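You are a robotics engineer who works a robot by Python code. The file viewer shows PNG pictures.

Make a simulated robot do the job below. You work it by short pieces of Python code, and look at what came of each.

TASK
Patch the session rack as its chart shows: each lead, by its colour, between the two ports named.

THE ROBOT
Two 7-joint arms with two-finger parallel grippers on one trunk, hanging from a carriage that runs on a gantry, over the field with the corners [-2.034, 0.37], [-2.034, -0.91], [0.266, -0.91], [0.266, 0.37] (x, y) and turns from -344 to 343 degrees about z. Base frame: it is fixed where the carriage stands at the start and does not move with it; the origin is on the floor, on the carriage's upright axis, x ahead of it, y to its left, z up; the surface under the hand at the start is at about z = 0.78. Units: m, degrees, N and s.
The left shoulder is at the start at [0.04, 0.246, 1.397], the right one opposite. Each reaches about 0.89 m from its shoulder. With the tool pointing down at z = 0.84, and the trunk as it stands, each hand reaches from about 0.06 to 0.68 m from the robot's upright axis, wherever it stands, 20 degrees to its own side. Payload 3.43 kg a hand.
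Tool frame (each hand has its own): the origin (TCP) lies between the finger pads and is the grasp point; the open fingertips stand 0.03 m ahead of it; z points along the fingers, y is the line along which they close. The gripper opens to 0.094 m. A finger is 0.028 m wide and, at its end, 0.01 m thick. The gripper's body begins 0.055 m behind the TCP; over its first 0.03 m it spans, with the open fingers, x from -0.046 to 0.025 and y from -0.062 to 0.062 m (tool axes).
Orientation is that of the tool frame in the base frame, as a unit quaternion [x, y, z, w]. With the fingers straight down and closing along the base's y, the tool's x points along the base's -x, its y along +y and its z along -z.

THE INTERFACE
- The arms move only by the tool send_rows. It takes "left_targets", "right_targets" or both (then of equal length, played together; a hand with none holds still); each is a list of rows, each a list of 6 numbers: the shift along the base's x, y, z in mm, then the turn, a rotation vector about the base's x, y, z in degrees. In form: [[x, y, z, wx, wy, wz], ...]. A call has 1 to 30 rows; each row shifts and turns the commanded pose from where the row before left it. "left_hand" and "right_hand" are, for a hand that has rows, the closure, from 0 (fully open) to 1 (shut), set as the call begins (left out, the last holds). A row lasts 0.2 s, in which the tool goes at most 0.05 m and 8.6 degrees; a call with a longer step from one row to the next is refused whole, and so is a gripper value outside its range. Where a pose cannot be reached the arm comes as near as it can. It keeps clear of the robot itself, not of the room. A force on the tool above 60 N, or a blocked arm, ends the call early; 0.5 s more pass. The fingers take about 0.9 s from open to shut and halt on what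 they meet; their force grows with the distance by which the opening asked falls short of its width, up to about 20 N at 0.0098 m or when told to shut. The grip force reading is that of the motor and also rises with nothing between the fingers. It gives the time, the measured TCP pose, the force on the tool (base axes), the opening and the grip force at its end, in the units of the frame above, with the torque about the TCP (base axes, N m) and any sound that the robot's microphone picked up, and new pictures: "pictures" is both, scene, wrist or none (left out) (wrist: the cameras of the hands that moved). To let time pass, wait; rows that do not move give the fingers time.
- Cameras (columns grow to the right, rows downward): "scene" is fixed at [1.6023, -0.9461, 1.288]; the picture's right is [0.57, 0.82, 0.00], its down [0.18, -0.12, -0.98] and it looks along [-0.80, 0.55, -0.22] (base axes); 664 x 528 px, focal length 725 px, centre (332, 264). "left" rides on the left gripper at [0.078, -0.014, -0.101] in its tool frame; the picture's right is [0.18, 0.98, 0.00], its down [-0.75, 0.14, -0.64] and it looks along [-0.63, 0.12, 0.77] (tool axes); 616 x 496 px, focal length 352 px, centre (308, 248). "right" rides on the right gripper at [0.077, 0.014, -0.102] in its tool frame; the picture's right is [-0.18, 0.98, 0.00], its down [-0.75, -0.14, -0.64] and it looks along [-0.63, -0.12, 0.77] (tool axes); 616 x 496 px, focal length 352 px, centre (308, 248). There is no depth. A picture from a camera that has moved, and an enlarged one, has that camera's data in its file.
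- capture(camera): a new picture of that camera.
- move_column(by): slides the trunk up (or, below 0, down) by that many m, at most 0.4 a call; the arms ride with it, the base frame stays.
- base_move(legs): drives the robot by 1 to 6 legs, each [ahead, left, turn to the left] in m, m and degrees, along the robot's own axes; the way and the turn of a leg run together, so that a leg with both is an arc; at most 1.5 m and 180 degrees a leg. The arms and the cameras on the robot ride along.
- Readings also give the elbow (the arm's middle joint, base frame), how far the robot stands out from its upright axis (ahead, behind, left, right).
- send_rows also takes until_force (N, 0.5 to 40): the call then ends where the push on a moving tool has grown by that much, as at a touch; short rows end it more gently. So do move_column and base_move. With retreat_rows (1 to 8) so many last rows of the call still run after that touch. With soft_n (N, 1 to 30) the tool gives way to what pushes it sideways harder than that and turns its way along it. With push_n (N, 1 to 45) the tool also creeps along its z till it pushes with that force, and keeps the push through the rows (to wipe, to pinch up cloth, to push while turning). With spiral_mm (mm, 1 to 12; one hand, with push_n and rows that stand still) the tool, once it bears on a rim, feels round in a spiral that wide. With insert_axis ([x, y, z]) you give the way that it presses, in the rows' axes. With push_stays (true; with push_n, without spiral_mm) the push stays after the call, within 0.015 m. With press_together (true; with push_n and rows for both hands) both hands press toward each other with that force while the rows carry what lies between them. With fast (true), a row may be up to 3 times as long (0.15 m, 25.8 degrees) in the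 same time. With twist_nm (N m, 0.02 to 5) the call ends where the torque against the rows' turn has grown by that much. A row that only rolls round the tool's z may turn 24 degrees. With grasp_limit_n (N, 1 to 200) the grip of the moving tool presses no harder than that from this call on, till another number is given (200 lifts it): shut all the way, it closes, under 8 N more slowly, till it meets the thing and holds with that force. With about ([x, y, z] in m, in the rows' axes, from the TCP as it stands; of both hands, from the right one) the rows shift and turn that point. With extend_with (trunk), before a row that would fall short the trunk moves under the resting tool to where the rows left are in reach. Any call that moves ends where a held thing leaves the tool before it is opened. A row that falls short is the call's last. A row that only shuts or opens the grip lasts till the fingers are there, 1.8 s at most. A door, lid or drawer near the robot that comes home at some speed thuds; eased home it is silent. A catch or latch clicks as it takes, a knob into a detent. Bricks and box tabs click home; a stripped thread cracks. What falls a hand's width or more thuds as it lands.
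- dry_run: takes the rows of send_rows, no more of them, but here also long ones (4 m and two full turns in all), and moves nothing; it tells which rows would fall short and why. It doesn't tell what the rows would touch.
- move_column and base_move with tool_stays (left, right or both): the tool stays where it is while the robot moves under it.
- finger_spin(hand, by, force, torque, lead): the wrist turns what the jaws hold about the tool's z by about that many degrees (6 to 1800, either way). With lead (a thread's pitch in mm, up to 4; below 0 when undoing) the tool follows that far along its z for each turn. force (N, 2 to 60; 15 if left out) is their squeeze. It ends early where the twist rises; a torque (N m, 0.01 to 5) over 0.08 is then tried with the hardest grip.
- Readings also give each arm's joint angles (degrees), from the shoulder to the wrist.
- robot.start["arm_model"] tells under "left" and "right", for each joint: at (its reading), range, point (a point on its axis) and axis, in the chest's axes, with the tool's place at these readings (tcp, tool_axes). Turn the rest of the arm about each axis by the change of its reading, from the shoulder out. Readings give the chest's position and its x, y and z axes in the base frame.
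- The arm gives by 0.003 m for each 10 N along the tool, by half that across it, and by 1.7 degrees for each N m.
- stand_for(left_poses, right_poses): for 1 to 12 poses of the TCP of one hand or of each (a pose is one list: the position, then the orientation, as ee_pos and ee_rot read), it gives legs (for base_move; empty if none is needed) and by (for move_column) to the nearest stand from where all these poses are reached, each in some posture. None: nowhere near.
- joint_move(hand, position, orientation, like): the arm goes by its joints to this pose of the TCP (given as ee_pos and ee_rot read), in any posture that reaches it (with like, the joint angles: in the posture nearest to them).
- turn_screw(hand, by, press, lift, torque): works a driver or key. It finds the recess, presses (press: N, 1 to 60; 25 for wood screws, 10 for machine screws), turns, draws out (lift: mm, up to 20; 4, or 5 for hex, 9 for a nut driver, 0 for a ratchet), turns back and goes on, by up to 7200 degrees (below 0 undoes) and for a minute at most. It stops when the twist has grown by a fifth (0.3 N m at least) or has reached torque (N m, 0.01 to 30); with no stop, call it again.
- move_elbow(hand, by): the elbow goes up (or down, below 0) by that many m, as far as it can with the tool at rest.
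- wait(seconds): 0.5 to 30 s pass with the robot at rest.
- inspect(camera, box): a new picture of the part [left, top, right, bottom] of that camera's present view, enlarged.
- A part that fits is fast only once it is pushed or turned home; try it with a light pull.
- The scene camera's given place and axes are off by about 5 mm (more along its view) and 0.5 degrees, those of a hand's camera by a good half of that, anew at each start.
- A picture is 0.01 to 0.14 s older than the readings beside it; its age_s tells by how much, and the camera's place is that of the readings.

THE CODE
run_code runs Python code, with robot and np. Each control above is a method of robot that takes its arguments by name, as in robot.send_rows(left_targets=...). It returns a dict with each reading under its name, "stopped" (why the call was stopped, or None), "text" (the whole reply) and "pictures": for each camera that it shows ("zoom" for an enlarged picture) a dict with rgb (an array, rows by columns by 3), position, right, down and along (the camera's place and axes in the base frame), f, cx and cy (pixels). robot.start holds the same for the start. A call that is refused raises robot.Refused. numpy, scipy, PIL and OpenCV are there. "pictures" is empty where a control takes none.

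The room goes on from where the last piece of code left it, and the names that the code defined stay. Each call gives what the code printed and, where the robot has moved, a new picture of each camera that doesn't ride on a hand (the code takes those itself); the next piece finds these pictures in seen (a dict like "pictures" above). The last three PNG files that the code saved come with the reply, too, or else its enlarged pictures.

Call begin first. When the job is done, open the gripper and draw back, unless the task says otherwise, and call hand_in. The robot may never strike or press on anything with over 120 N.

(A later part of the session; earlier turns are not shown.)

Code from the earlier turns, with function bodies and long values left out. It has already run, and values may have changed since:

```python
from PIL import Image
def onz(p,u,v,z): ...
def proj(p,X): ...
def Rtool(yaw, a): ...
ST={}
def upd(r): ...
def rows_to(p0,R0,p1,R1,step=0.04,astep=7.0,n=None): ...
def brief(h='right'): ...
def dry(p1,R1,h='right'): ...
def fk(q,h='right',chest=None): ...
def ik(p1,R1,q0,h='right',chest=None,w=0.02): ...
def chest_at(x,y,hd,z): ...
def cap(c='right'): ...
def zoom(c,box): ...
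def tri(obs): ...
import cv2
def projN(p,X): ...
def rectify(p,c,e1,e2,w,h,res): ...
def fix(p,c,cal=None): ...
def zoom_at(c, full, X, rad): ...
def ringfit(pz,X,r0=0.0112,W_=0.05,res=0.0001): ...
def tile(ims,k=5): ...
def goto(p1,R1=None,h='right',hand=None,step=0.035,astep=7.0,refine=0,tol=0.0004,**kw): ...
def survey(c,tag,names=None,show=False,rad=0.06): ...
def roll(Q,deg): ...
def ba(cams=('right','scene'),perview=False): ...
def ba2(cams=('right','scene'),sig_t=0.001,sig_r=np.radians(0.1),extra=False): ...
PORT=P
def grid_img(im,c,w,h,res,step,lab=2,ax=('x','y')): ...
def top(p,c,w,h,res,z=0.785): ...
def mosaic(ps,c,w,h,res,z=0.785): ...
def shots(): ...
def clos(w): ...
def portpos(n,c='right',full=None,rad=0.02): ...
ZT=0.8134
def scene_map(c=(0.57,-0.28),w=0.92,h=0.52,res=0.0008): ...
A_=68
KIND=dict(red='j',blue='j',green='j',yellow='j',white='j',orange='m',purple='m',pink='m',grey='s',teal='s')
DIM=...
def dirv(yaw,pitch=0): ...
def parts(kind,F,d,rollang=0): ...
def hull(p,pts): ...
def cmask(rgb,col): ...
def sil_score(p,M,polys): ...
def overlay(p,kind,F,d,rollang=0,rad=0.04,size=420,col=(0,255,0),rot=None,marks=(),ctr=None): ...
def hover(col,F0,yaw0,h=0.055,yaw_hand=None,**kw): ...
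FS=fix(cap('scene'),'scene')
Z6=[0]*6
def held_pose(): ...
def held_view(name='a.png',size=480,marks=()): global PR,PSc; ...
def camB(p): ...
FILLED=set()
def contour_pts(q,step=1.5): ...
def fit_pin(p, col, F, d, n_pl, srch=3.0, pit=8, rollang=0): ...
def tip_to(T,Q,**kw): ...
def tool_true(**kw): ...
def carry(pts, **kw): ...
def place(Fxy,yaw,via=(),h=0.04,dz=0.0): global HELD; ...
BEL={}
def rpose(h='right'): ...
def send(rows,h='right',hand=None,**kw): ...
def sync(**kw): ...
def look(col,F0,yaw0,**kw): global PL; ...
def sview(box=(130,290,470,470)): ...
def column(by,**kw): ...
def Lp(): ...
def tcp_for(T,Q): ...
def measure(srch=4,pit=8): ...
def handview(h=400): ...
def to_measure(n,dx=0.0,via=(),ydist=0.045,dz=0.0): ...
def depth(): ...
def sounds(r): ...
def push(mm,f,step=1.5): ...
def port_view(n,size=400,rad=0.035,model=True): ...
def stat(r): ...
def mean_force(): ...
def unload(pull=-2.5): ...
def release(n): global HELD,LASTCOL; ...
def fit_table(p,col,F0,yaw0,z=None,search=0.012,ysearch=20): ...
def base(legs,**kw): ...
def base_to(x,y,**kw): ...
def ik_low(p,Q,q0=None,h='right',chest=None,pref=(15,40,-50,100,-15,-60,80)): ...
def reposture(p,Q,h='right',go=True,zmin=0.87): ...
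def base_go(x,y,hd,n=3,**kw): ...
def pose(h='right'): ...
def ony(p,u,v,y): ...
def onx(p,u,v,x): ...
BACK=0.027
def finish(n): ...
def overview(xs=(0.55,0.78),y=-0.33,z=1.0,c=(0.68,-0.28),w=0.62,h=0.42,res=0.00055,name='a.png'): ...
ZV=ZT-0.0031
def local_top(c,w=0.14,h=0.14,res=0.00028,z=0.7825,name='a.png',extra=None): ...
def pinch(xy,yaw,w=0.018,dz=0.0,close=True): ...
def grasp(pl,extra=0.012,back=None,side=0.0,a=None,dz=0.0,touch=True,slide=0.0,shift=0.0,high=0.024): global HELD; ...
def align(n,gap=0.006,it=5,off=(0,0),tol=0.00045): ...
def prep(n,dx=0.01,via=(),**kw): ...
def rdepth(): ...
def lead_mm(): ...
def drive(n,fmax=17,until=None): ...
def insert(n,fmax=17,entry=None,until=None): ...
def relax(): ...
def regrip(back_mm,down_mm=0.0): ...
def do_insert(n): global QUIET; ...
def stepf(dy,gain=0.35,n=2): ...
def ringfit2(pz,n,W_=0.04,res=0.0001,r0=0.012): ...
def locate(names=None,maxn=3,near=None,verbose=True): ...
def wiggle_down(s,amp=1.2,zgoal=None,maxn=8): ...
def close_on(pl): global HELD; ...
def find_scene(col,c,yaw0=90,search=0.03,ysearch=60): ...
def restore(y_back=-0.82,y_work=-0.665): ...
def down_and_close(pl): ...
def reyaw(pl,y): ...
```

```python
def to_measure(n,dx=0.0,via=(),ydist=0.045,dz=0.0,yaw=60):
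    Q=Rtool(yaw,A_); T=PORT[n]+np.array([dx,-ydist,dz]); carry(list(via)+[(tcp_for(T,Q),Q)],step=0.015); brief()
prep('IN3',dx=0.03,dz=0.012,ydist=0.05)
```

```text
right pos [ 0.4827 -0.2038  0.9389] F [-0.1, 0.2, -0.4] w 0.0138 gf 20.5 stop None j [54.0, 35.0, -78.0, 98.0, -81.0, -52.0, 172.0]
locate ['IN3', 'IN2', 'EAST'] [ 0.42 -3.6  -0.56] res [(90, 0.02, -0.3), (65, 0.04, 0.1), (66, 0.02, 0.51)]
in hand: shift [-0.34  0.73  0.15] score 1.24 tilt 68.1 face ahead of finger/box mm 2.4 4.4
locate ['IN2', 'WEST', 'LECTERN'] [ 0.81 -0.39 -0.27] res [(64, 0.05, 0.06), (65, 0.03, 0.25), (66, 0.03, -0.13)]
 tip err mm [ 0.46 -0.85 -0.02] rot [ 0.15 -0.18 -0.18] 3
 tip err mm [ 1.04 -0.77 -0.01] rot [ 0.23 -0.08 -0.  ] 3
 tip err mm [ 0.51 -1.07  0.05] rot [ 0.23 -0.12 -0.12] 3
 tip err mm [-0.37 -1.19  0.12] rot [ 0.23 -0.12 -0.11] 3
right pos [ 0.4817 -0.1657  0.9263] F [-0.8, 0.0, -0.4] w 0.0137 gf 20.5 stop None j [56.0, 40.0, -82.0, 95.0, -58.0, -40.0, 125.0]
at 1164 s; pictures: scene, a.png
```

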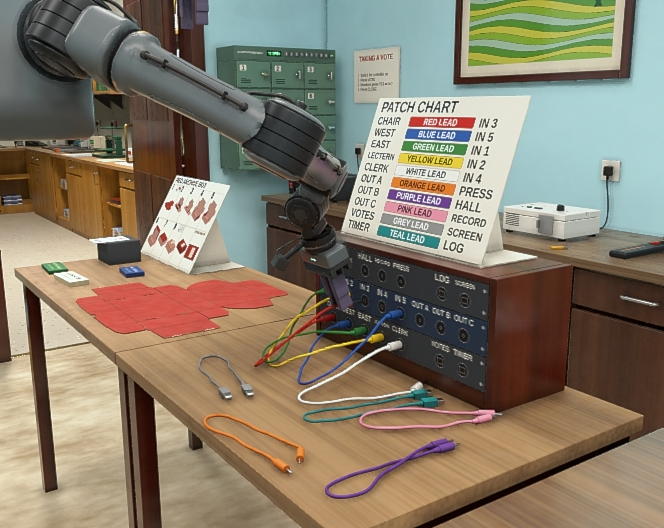

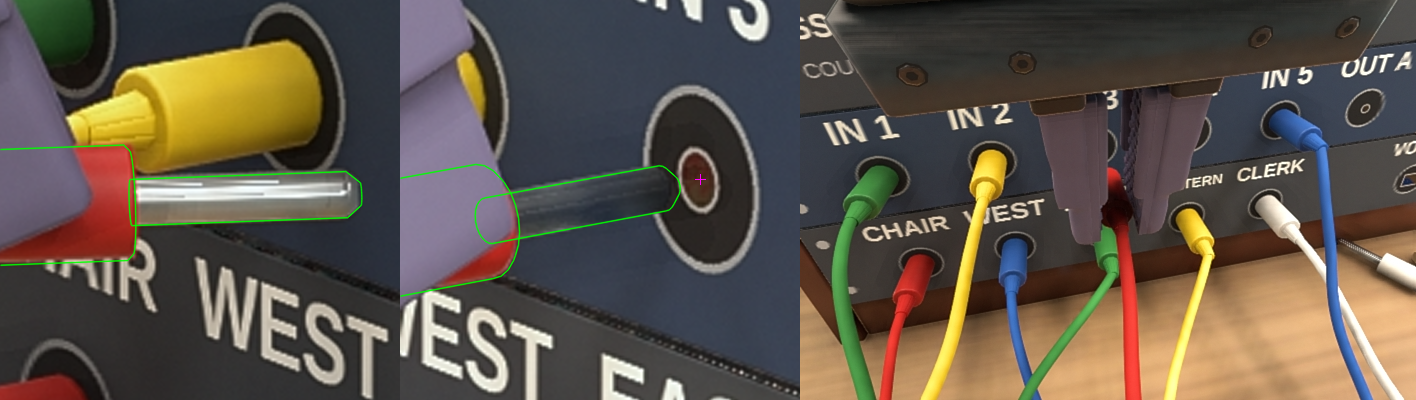

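```python
r=do_insert('IN3')
print(r)
```

```text
push 9.9 depth 5.0 F [0.5, -0.5, 0.7] M [0.02, -0.01, -0.04] stop False []
(8:-0,-1,0) (9:0,-1,0) (11:-0,-2,1) (11:0,-4,1) (16:-1,-3,-1) (19:-1,-3,1) (19:-1,-6,2) (20:-0,-9,2) (21:0,-11,1) (23:-0,-11,-0) (24:-0,-10,-1) (27:0,-10,1) (29:0,-9,-1) heard: snap (32:0,-10,1) (32:-0,-11,-0) (32:-0,-15,3) snapped True depth 30.4 of 30.0
(31:0,-9,-2) (32:-0,-5,-2) (32:-0,-2,-4) (32:1,1,-4) (31:0,0,-1) (32:0,3,-1) (32:1,1,2) right pos [ 0.4813 -0.1548  0.9627] F [-0.1, -0.2, 1.1] w 0.0253 gf 0.1 stop None j [60.0, 40.0, -79.0, 97.0, -65.0, -39.0, 129.0]
True
at 1196 s; pictures: scene, a.png
```

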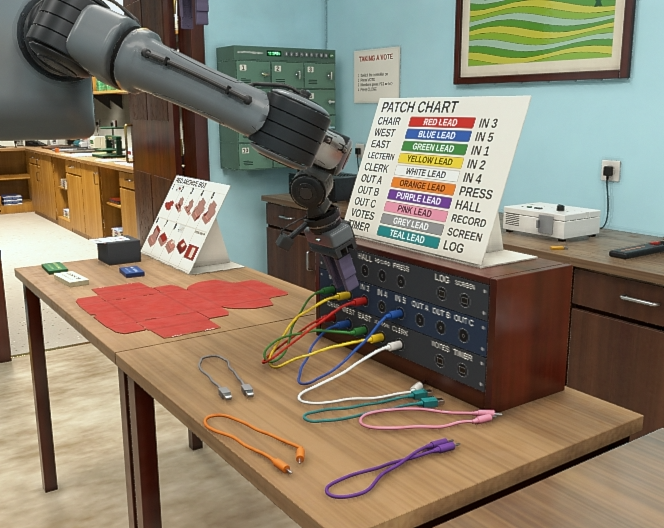

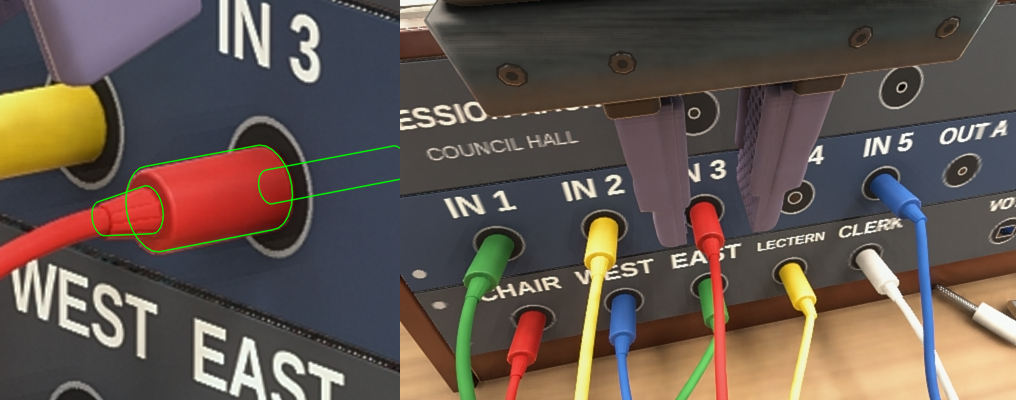

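```python
print(FILLED); print(KIND); print(DIM); print(PORT)
scene_map().save('m.png')
```

```text
{'WEST', 'CLERK', 'LECTERN', 'EAST', 'IN2', 'IN5', 'IN1', 'CHAIR', 'IN3'}
{'red': 'j', 'blue': 'j', 'green': 'j', 'yellow': 'j', 'white': 'j', 'orange': 'm', 'purple': 'm', 'pink': 'm', 'grey': 's', 'teal': 's'}
{'j': {'rb': 0.0075, 'Lb': 0.026, 'rp': 0.003, 'Lp': 0.03}, 'm': {'rb': 0.006, 'Lb': 0.026, 'rp': 0.00175, 'Lp': 0.0135}, 's': {'rb': 0.006, 'wb': 0.0079, 'Lb': 0.026, 'rp': 0.0045, 'wp': 0.006, 'Lp': 0.012}}
{'CHAIR': array([ 0.3697194 , -0.10457979,  0.83951033]), 'WEST': array([ 0.4253928 , -0.1044879 ,  0.83951033]), 'EAST': array([ 0.4810662 , -0.10439602,  0.83951033]), 'LECTERN': array([ 0.5367396 , -0.10430413,  0.83951033]), 'CLERK': array([ 0.592413  , -0.10421224,  0.83951033]), 'VOTES': array([ 0.70375981, -0.10402847,  0.83951033]), 'TIMER': array([ 0.75943321, -0.10393658,  0.83951033]), 'IN1': array([ 0.3697194 , -0.10457979,  0.90125611]), 'IN2': array([ 0.4253928 , -0.1044879 ,  0.90125611]), 'IN3': array([ 0.4810662 , -0.10439602,  0.90125611]), 'IN4': array([ 0.5367396 , -0.10430413,  0.90125611]), 'IN5': array([ 0.592413  , -0.10421224,  0.90125611]), 'OUTA': array([ 0.64808641, -0.10412035,  0.90125611]), 'OUTB': array([ 0.70375981, -0.10402847,  0.90125611]), 'OUTC': array([ 0.75943321, -0.10393658,  0.90125611]), 'HALL': array([ 0.4810662 , -0.10439602,  0.9630019 ]), 'RECORD': array([ 0.5367396 , -0.10430413,  0.9630019 ]), 'PRESS': array([ 0.592413  , -0.10421224,  0.9630019 ]), 'LOG': array([ 0.70375981, -0.10402847,  0.9630019 ]), 'SCREEN': array([ 0.75943321, -0.10393658,  0.9630019 ])}
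at 1196 s; pictures: m.png
```

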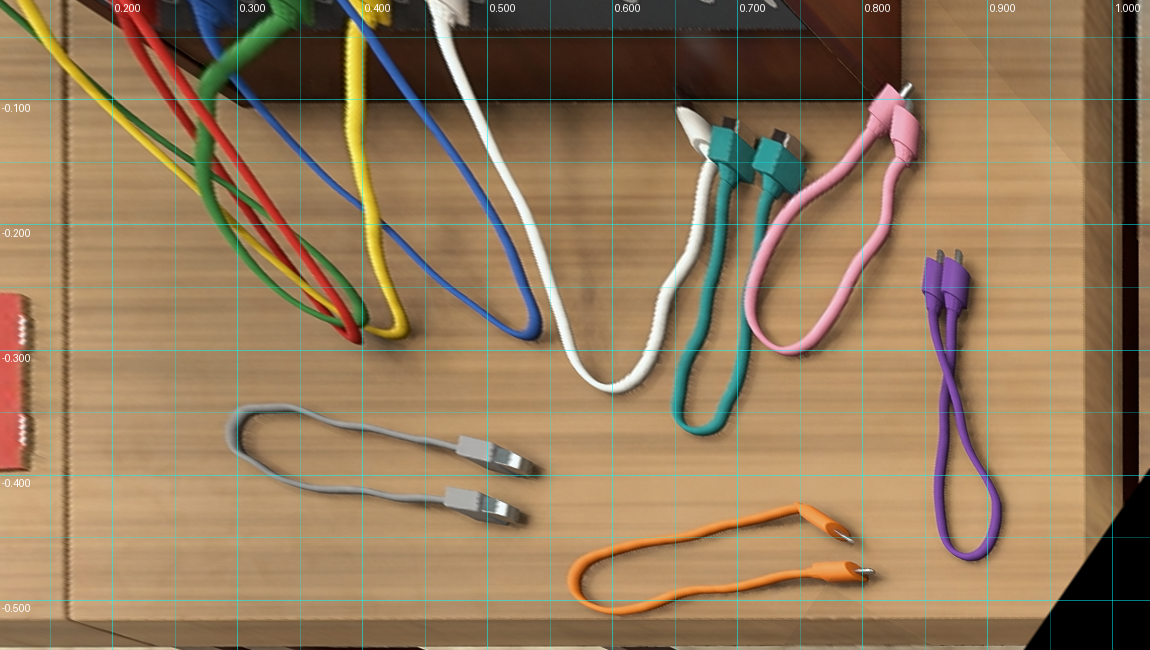

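```python
carry([((0.50,-0.24,0.99),Rtool(90,A_)),((0.68,-0.22,0.96),Rtool(110,A_))])
hover('white',(0.672,-0.128),128,h=0.065,yaw_hand=115,search=0.012,ysearch=20) if False else None
p=np.array([0.69,-0.165,ZT+0.07]); goto(p,Rtool(110,A_),hand=clos(0.06)); brief()
local_top((0.70,-0.15),w=0.16,h=0.13,z=0.786,extra=handview())
```

```text
right pos [ 0.6903 -0.165   0.8835] F [-0.7, -0.9, 0.2] w 0.0602 gf 0.0 stop None j [52.0, 59.0, -82.0, 80.0, -40.0, -10.0, 78.0]
at 1200 s; pictures: scene, a.png
```

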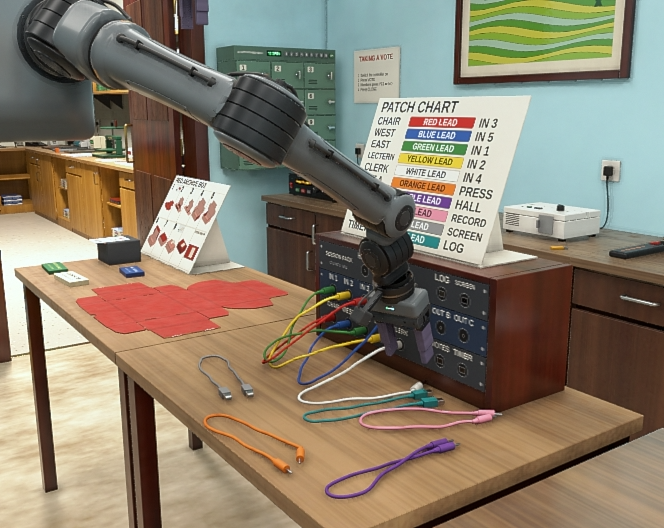

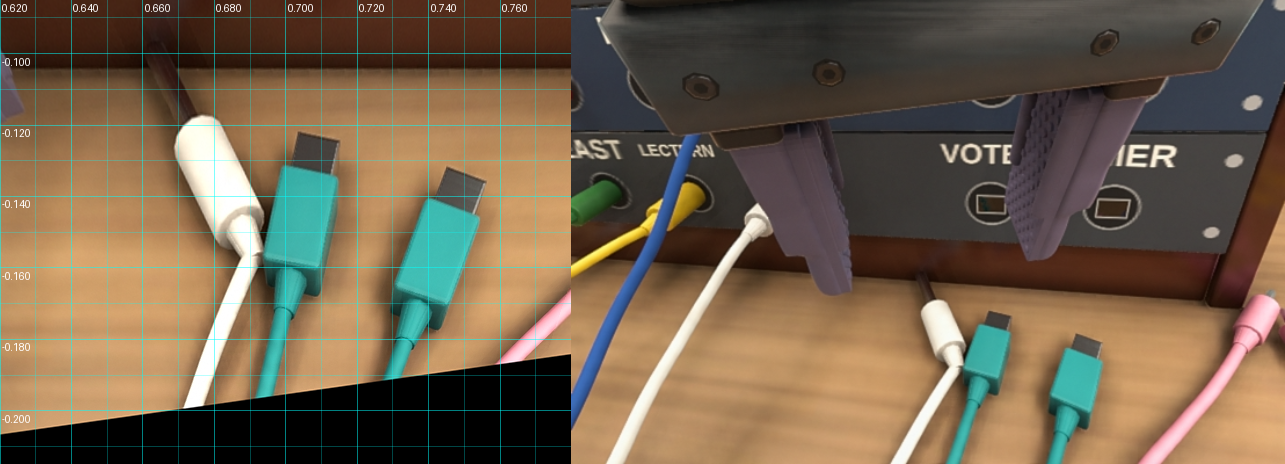

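```python
goto(np.array([0.665,-0.235,ZV+0.075]),Rtool(75,85),hand=clos(0.06)); brief()
local_top((0.675,-0.21),w=0.16,h=0.15,z=0.7828,extra=handview())
```

```text
right pos [ 0.6659 -0.235   0.8852] F [0.0, -0.5, 0.1] w 0.0602 gf 0.1 stop None j [51.0, 56.0, -78.0, 87.0, -63.0, -22.0, 124.0]
at 1202 s; pictures: scene, a.png
```

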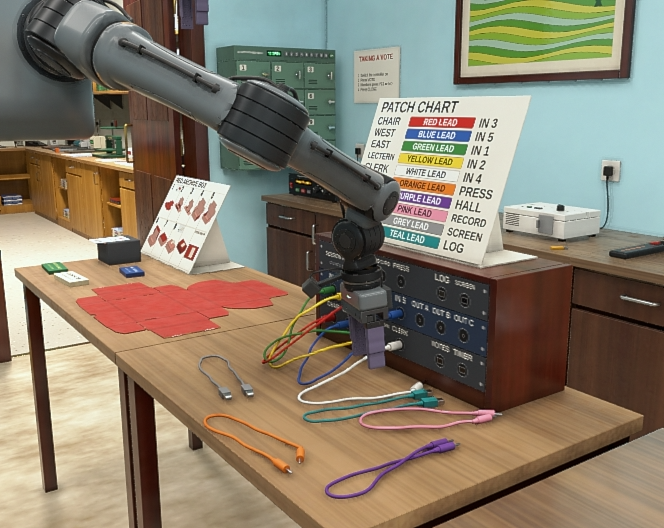

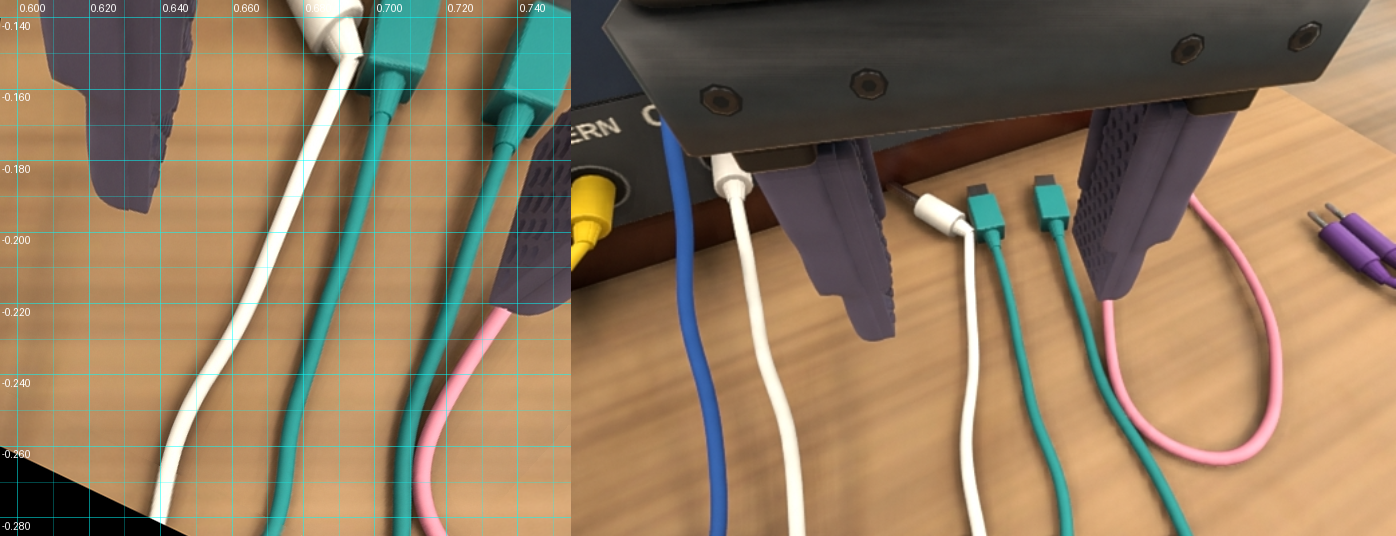

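```python
pinch((0.6692,-0.205),68,w=0.013)
if 0.001<ST['right_gripper_width']<0.007:
    carry([((0.667,-0.212,ZV+0.002),Rtool(68,90)),((0.645,-0.245,ZV+0.002),Rtool(85,90))],step=0.006); brief()
Image.fromarray(np.hstack([cv2.resize(sview((290,330,470,450)),(600,400)),handview()])).save('a.png')
```

```text
touch z 0.8104 True
right pos [ 0.6711 -0.2048  0.8109] F [0.1, 0.4, -0.2] w 0.0041 gf 20.2 stop None j [50.0, 42.0, -79.0, 60.0, -61.0, -16.0, 118.0]
right pos [ 0.645  -0.245   0.8123] F [0.1, 0.6, -1.0] w 0.0041 gf 20.1 stop None j [48.0, 47.0, -81.0, 74.0, -59.0, -20.0, 110.0]
at 1212 s; pictures: scene, a.png
```

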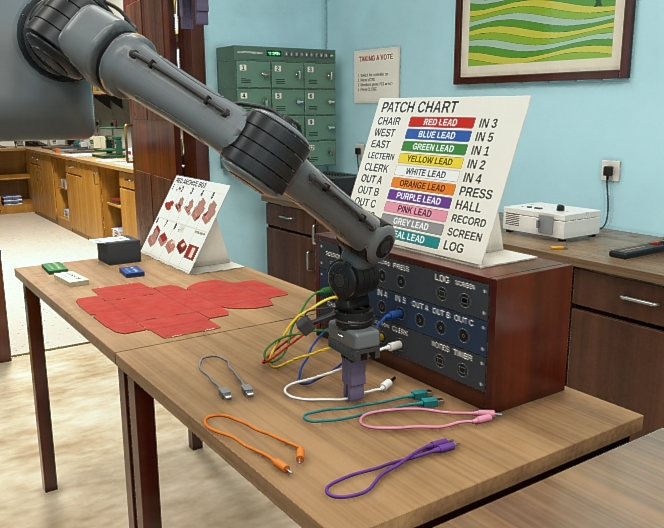

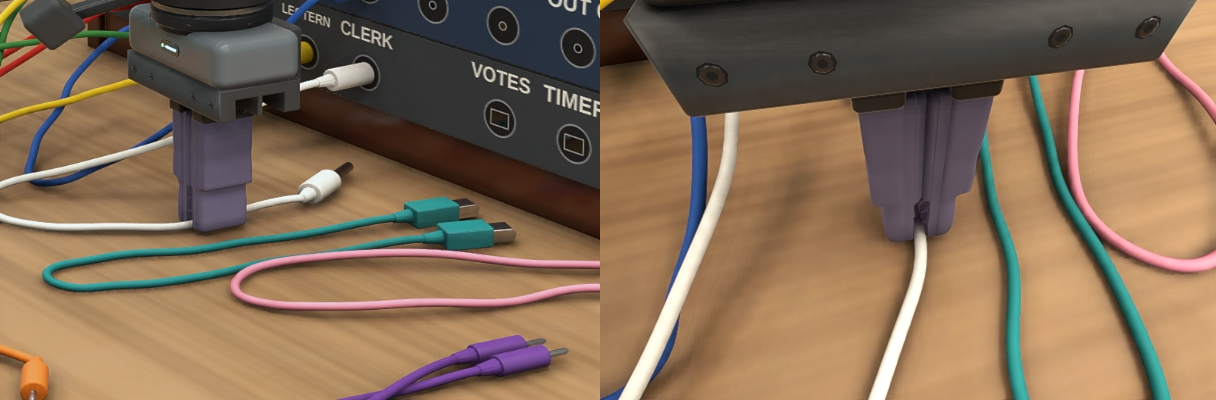

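```python
send([[0,0,-1,0,0,0]]); send([Z6]*3,hand=clos(0.016)); send([[0,0,10,0,0,0]]*2+[[0,0,20,0,0,0]]*2)
F,yw=find_scene('white',(0.635,-0.16),yaw0=125,search=0.025,ysearch=30)
hover('white',F[:2],yw,h=0.06,yaw_hand=min(yw,120))
```

```text
scene fit white [ 0.651 -0.161  0.788] 148 0.74
locate ['TIMER', 'CLERK'] [ 0.16 -0.99 -0.45] res [(90, 0.2, -0.68), (65, 0.46, 0.69)]
plug white [ 0.6539 -0.1619  0.7878] 150.0 q 0.8
right pos [ 0.6636 -0.1895  0.8729] F [1.1, -0.6, 0.8] w 0.0598 gf 0.1 stop None j [49.0, 59.0, -82.0, 84.0, -39.0, -10.0, 69.0]
at 1221 s; pictures: scene, a.png
```

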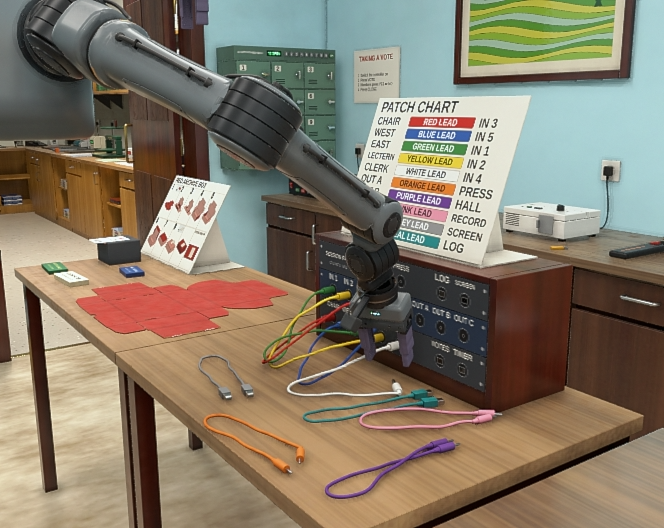

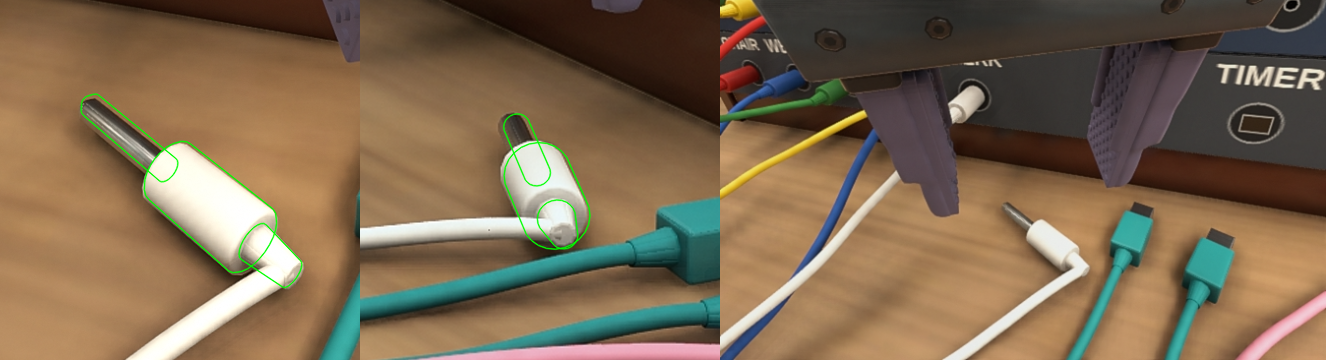

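```python
if grasp(reyaw(PL,138),extra=0.012):
    send([[0,0,10,0,0,0]]*3); held_view()
```

```text
touch z 0.813 True
right pos [ 0.6758 -0.1774  0.8134] F [0.3, 0.4, 0.5] w 0.014 gf 20.3 stop None j [50.0, 49.0, -86.0, 62.0, -38.0, 6.0, 46.0]
at 1229 s; pictures: scene, a.png
```

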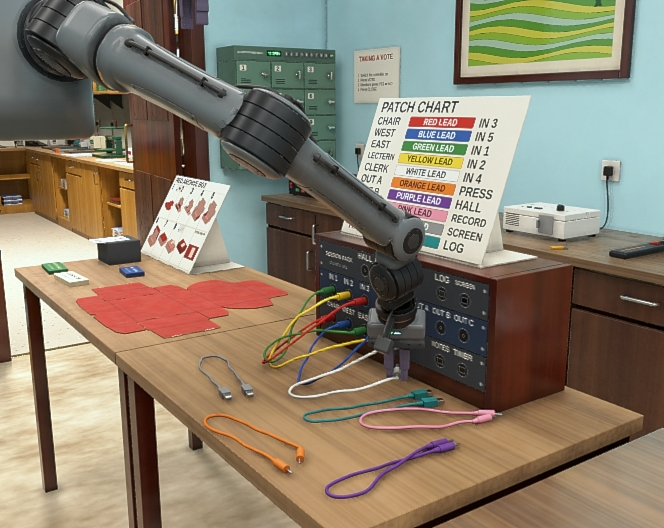

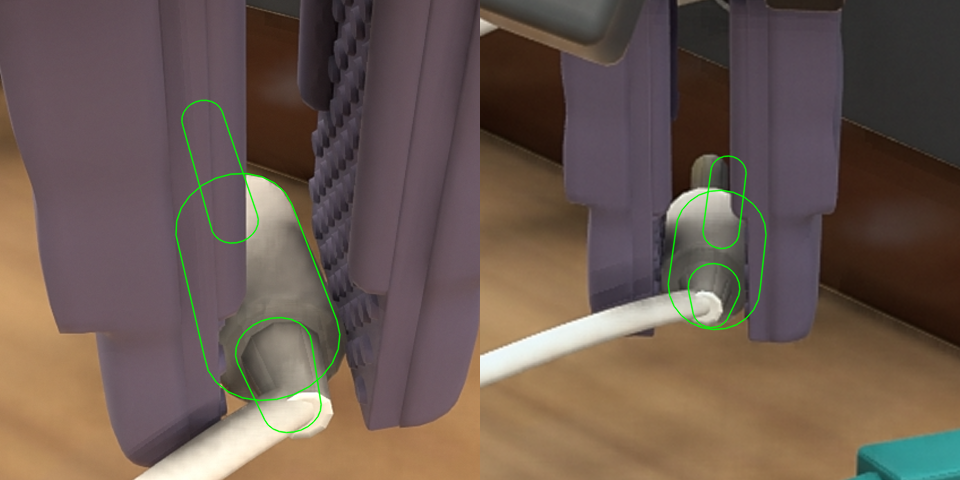

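```python
goto(np.array([0.676,-0.20,0.89]),Rtool(140,A_),step=0.015); brief()
p,Q,C=sync(maxn=2,near=np.array([0.65,-0.15,0.85]))
F=p+Q.apply(HELD['Ft']); d=Q.apply(HELD['dt'])
ps=fix(zoom_at('scene',FS,F,0.04),'scene'); pz=fix(zoom_at('right',C,F,0.035),'right'); pz['position']=C['position']
Image.fromarray(np.hstack([overlay(pz,'j',F,d,size=520,rad=0.03),overlay(ps,'j',F,d,size=520,rad=0.025)])).save('a.png')
```

```text
right pos [ 0.6769 -0.1999  0.89  ] F [-0.1, 0.7, 0.2] w 0.0139 gf 19.3 stop None j [53.0, 61.0, -83.0, 81.0, -45.0, 1.0, 49.0]
locate ['VOTES', 'TIMER'] [-3.02  0.76 -1.07] res [(90, 0.01, 0.12), (71, 0.05, -0.33)]
at 1230 s; pictures: scene, a.png
```

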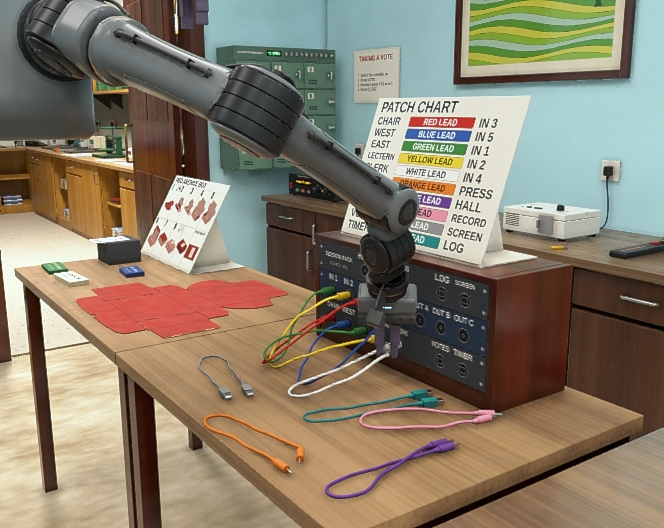

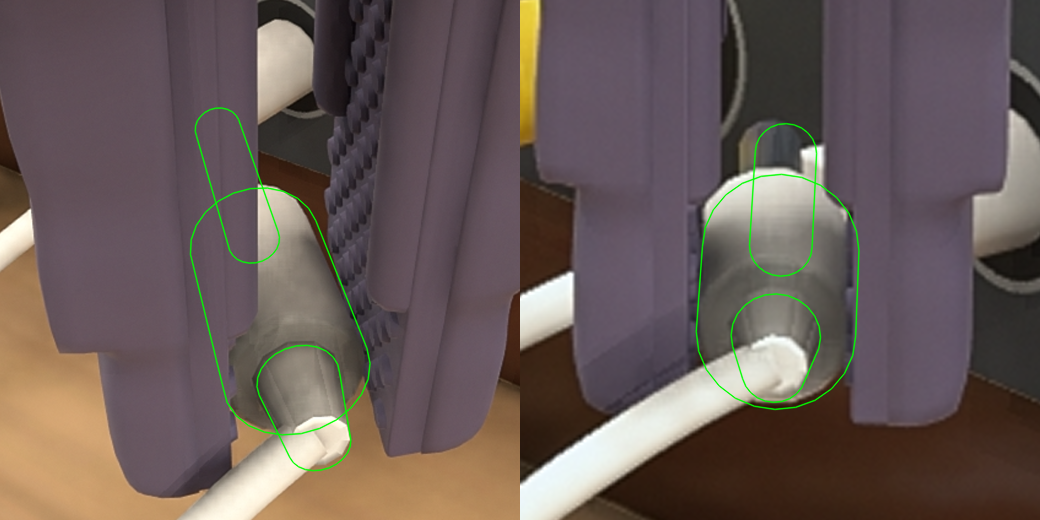

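```python
prep('IN4',dx=0.012,dz=0.015,via=[((0.665,-0.215,0.96),Rtool(110,A_)),((0.60,-0.215,0.975),Rtool(85,A_)),((0.54,-0.21,0.97),Rtool(65,A_))])
```

```text
right pos [ 0.5219 -0.1983  0.942 ] F [1.0, 1.2, -0.1] w 0.0139 gf 20.0 stop None j [54.0, 41.0, -77.0, 99.0, -77.0, -49.0, 165.0]
locate ['IN4', 'IN3', 'EAST'] [ 0.62 -0.99  0.13] res [(67, 0.09, -0.56), (65, 0.04, 0.07), (45, 0.04, 0.97)]
in hand: shift [-0.74  0.45 -1.02] score 1.21 tilt 66.9 face ahead of finger/box mm 2.0 6.0
locate ['OUTA', 'IN3', 'EAST'] [-0.72 -0.13 -0.19] res [(90, 0.04, -0.45), (65, 0.07, 0.68), (65, 0.08, 0.95)]
 tip err mm [ 0.9  -0.14 -1.28] rot [-0.52 -0.24 -0.19] 3
 tip err mm [1.53 0.07 0.38] rot [ 0.2  -0.13 -0.22] 3
 tip err mm [-0.29 -0.49  0.21] rot [ 0.27 -0.06 -0.21] 3
right pos [ 0.5374 -0.1664  0.9257] F [-0.2, 0.1, 1.0] w 0.0139 gf 20.7 stop None j [55.0, 48.0, -82.0, 97.0, -51.0, -37.0, 117.0]
at 1237 s; pictures: scene, a.png
```

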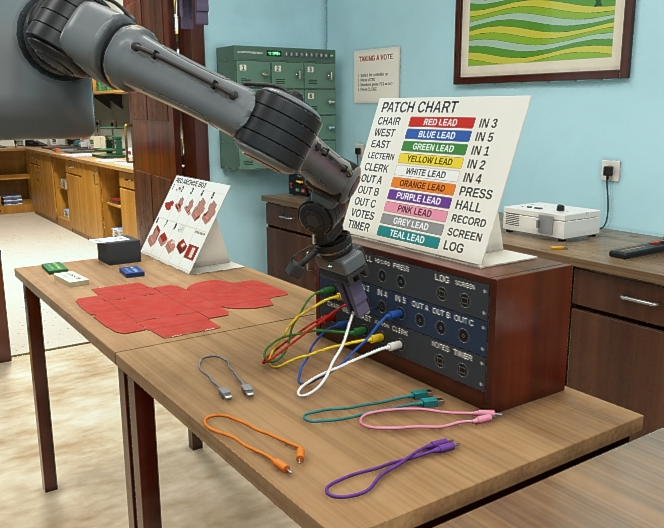

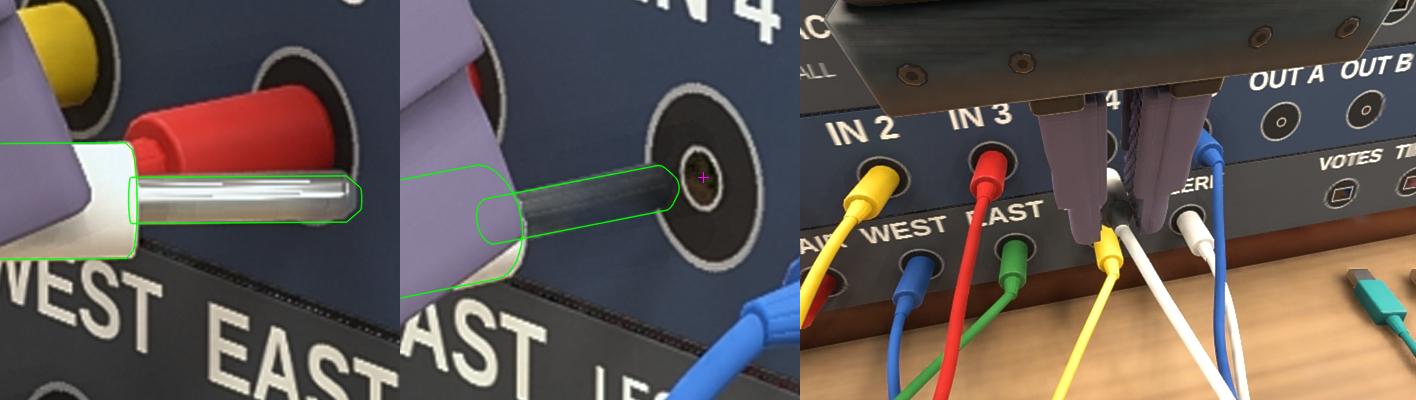

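```python
print(do_insert('IN4'))
```

```text
push 10.5 depth 5.0 F [0.4, 0.2, -1.2] M [0.0, 0.02, 0.01] stop False []
(9:0,-0,0) (11:-0,-2,1) (11:-0,-3,1) (12:-0,-5,0) (16:-0,-3,-1) (18:-0,-5,2) (19:-0,-8,2) (20:-0,-9,1) (20:-1,-11,0) (23:-0,-9,-0) (26:0,-9,-1) (29:0,-9,1) heard: snap (29:-0,-9,-0) (29:-0,-10,-0) (29:-0,-13,1) snapped True depth 29.5 of 30.0
(29:-1,-8,-1) (29:-1,-4,-3) (29:0,-1,-4) (29:1,-0,-4) (29:0,-0,-1) (29:0,3,-1) (29:0,-1,2) right pos [ 0.5396 -0.157   0.9619] F [0.7, 0.1, 0.3] w 0.0247 gf 0.1 stop None j [59.0, 48.0, -80.0, 99.0, -58.0, -36.0, 122.0]
True
at 1267 s; pictures: scene, a.png
```

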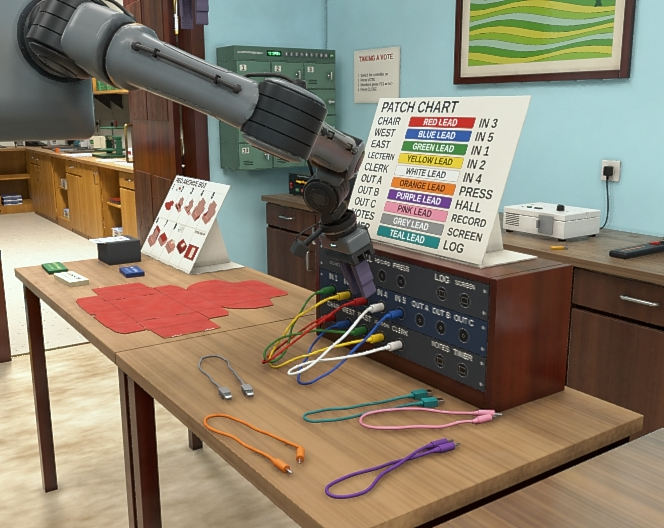

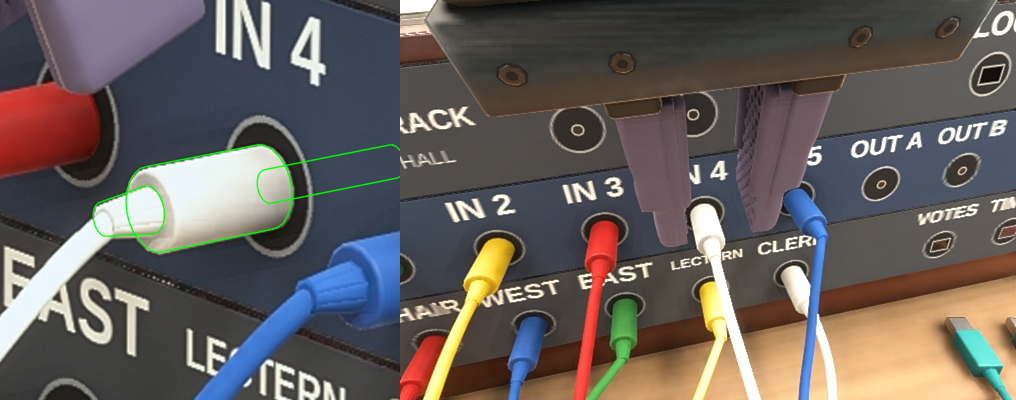

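```python
carry([((0.56,-0.25,1.0),Rtool(90,A_)),((0.72,-0.40,0.96),Rtool(50,A_))]); brief()
F,yw=find_scene('orange',(0.785,-0.445),yaw0=-30,search=0.012,ysearch=25)
for y in (0,-15,-30):
    p=np.array([F[0],F[1],ZT])-dirv(y)*BACK
    print(y,dry(p,Rtool(y,A_)))
```

```text
right pos [ 0.7196 -0.3995  0.9608] F [0.7, 0.6, -0.2] w 0.0247 gf 0.1 stop None j [44.0, 90.0, -84.0, 129.0, -45.0, -44.0, 150.0]
scene fit orange [ 0.784 -0.447  0.786] -32 0.0
0 every row is in reach
-15 every row is in reach
-30 every row is in reach
at 1271 s; pictures: scene, 1820_zoom.png
```

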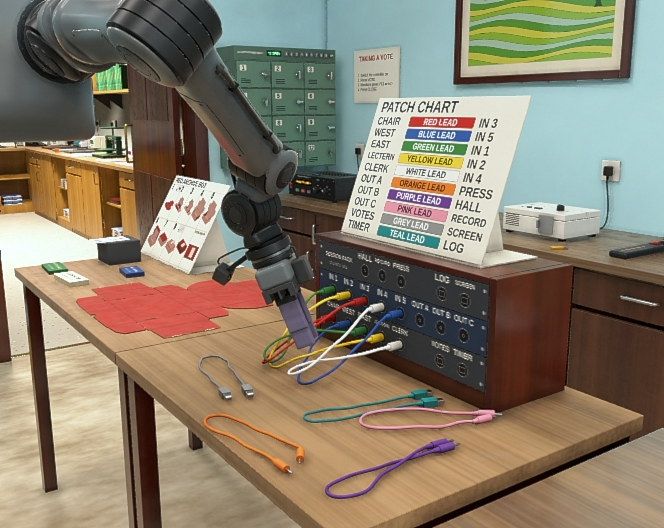

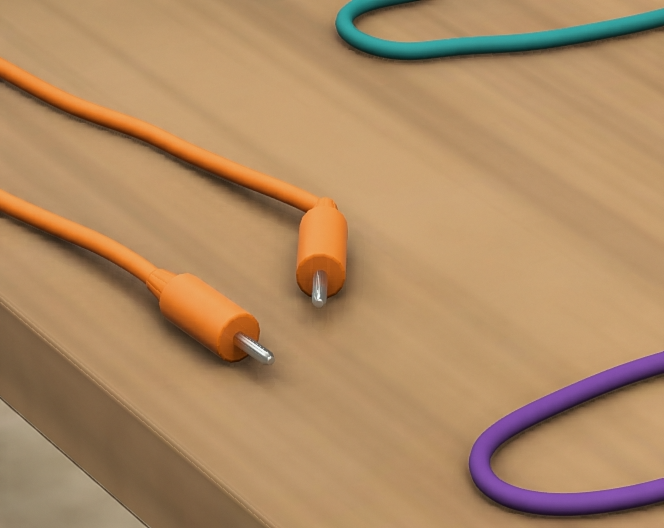

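```python
hover('orange',(0.782,-0.444),-34,h=0.055,yaw_hand=-15,search=0.009,ysearch=15); print(ST['right_elbow'])
```

```text
OFF [-0.0146  0.0166  0.0413] 30.9  allow a turn about the tool's z of: [0.0, -360.0]
trunk travel left (down, up): [-0.53, 0.251]
robot x, y, heading: [0.2621, -0.6634, 85.5]
stands out: [0.495, 0.094, 0.472, 0.589]
chest position: [0.2614, -0.6623, 1.3769]
chest axes: [[0.0764, 0.9971, 0.0], [-0.9971, 0.0764, 0.0], [0.0, 0.0, 1.0]]
locate [] [0. 0. 0.] res []
plug orange [ 0.7863 -0.4463  0.7863] -33.4 q 0.47
right pos [ 0.7383 -0.4187  0.9098] F [-0.2, 0.0, -0.3] w 0.0599 gf 0.1 stop None j [-23.0, 50.0, 5.0, 118.0, -85.0, -64.0, 174.0]
[0.7671, -0.714, 1.1658]
at 1274 s; pictures: scene, a.png
```

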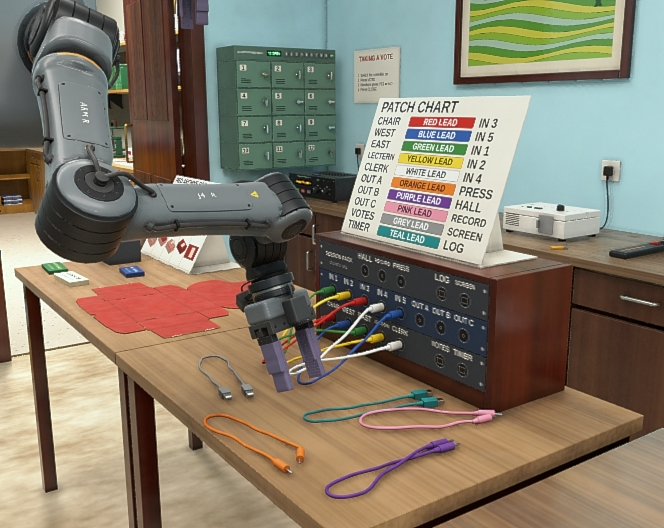

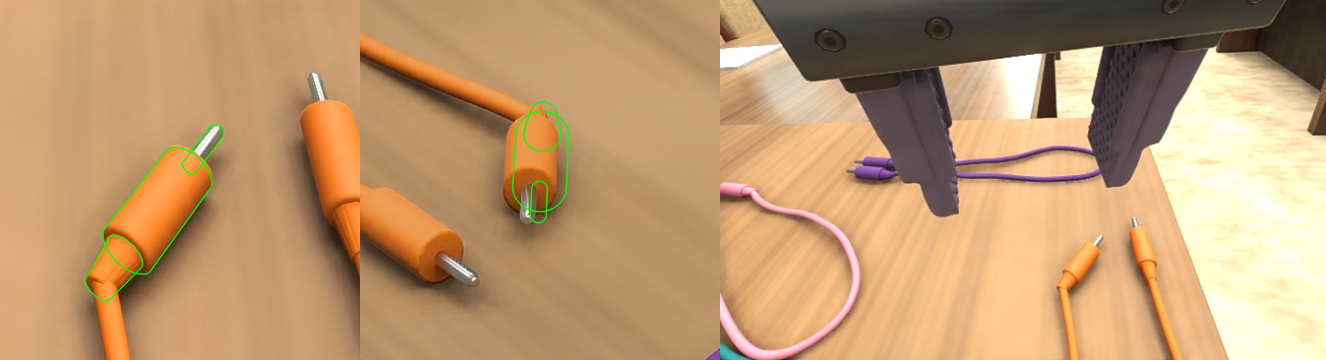

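```python
BEL.clear(); p,Q=pose()
carry([((0.73,-0.41,0.93),Rtool(60,80)),((0.76,-0.43,0.90),Rtool(146,90))]); brief(); print(ST['right_elbow'])
ps=fix(zoom_at('scene',FS,np.array([0.78,-0.45,0.786]),0.06),'scene')
pl=look('orange',(0.784,-0.448),-33,search=0.006,ysearch=10)
```

```text
right pos [ 0.76 -0.43  0.9 ] F [1.1, 0.6, 0.1] w 0.0599 gf 0.0 stop None j [-28.0, 80.0, -5.0, 110.0, -59.0, -20.0, 43.0]
[0.8407, -0.6707, 1.3047]
locate [] [0. 0. 0.] res []
plug orange [ 0.7892 -0.4486  0.7863] -32.7 q 0.55
right pos [ 0.7594 -0.4308  0.8998] F [1.1, 0.6, 0.1] w 0.0599 gf 0.0 stop None j [-28.0, 80.0, -5.0, 110.0, -59.0, -20.0, 43.0]
at 1279 s; pictures: scene, a.png
```

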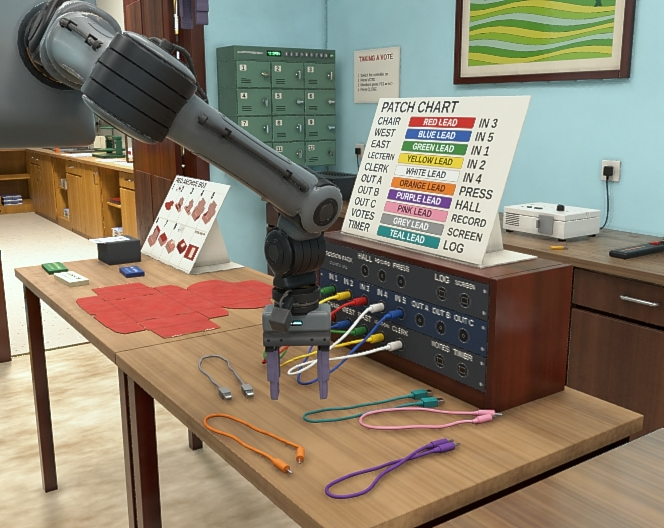

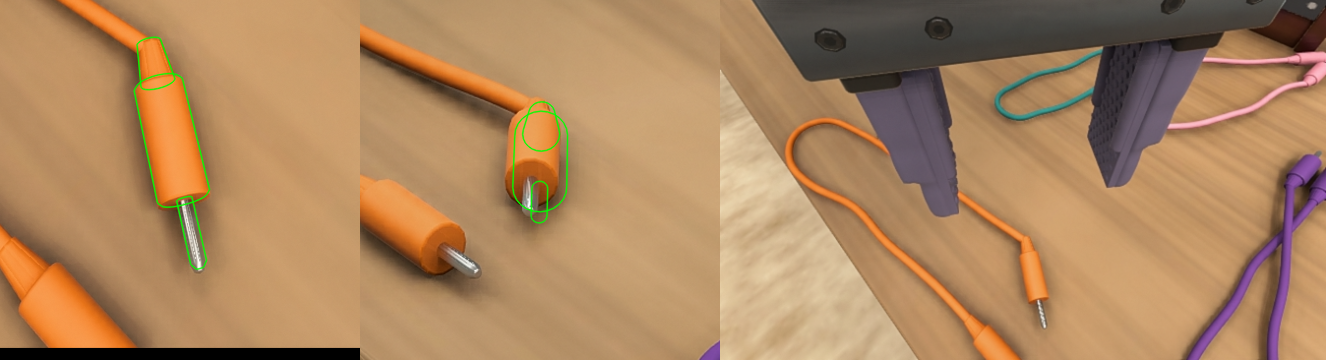

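```python
c=PL['F']-dirv(PL['yaw'])*0.014
pinch(c[:2],PL['yaw']+180,w=0.022)
if 0.009<ST['right_gripper_width']<0.012:
    carry([((c[0],c[1],ZV+0.04),Rtool(150,90)),((0.75,-0.38,ZV+0.10),Rtool(200,90)),((0.69,-0.32,ZV+0.12),Rtool(235,90))],step=0.015); brief()
scene_map().save('m.png')
```

```text
touch z 0.8095 True
right pos [ 0.7792 -0.4401  0.81  ] F [0.3, 0.4, 1.0] w 0.0108 gf 19.8 stop None j [-17.0, 65.0, -17.0, 92.0, -55.0, -25.0, 23.0]
right pos [ 0.6895 -0.3198  0.9306] F [-0.5, -0.1, -0.5] w 0.0108 gf 19.9 stop None j [30.0, 66.0, -50.0, 103.0, -78.0, -24.0, -33.0]
at 1292 s; pictures: scene, m.png
```

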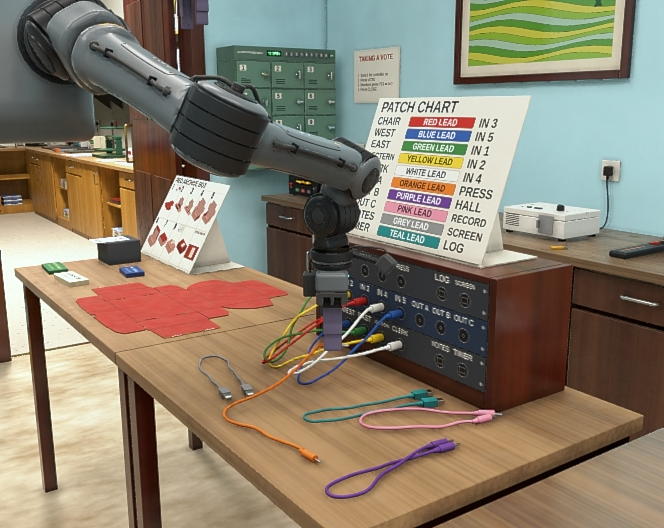

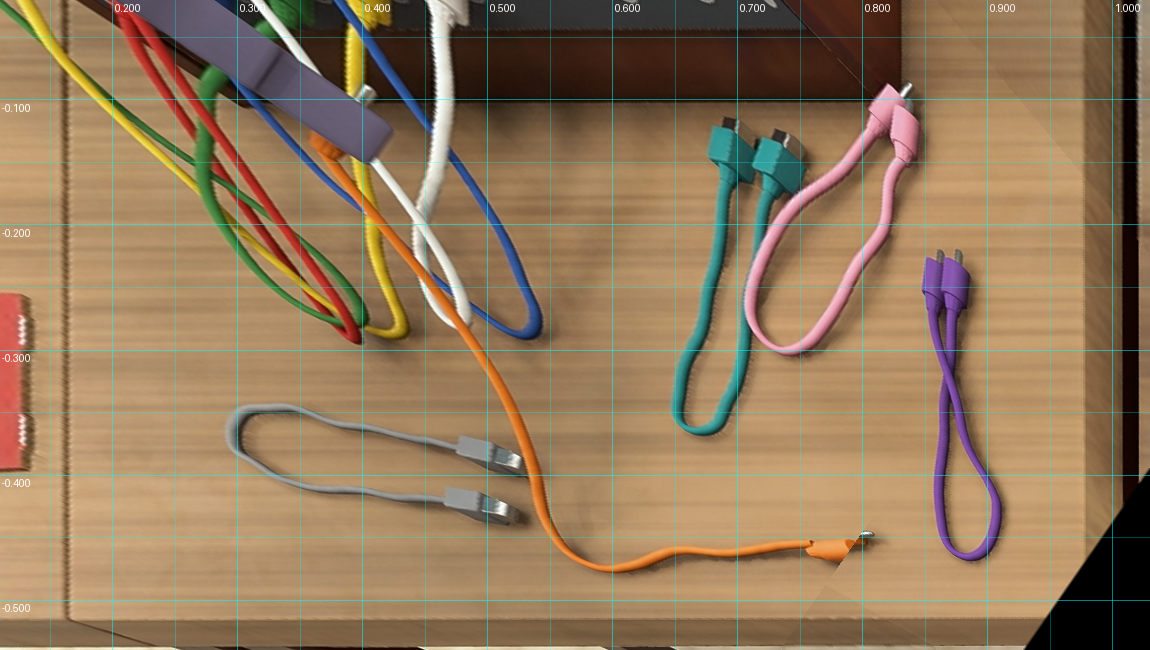

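```python
carry([((0.625,-0.29,ZV+0.09),Rtool(258,90)),((0.618,-0.285,ZV+0.02),Rtool(258,90))],step=0.015)
r=goto(np.array([0.618,-0.285,ZV+0.006]),None,step=0.005,until_force=4)
if not r['stopped']: r=send([[0,0,-1,0,0,0]]*9,until_force=2.0)
brief(); send([[0,0,0.5,0,0,0]]); send([Z6]*3,hand=clos(0.022)); send([[0,0,8,0,0,0]]*2+[[0,0,25,0,0,0]]*4)
carry([((0.64,-0.33,0.94),Rtool(170,85)),((0.63,-0.31,0.90),Rtool(85,A_))])
hover('orange',(0.621,-0.271),78,search=0.02,ysearch=30); print(ST['right_elbow'])
```

```text
right pos [ 0.6176 -0.285   0.8122] F [0.1, -1.0, 1.0] w 0.0108 gf 19.7 stop stopped in row 9 (right hand): the force on the tool changed by as much as was asked; the commanded pose now lies on the row's line, as far along as the tool got j [38.0, 49.0, -71.0, 83.0, -62.0, -28.0, -61.0]
locate [] [0. 0. 0.] res []
plug orange [ 0.6155 -0.2746  0.7863] 80.3 q 0.86
right pos [ 0.6124 -0.3022  0.8676] F [1.2, 0.9, -0.8] w 0.0599 gf 0.0 stop None j [25.0, 64.0, -66.0, 111.0, -35.0, -46.0, 112.0]
[0.8066, -0.5784, 1.2352]
at 1309 s; pictures: scene, a.png
```

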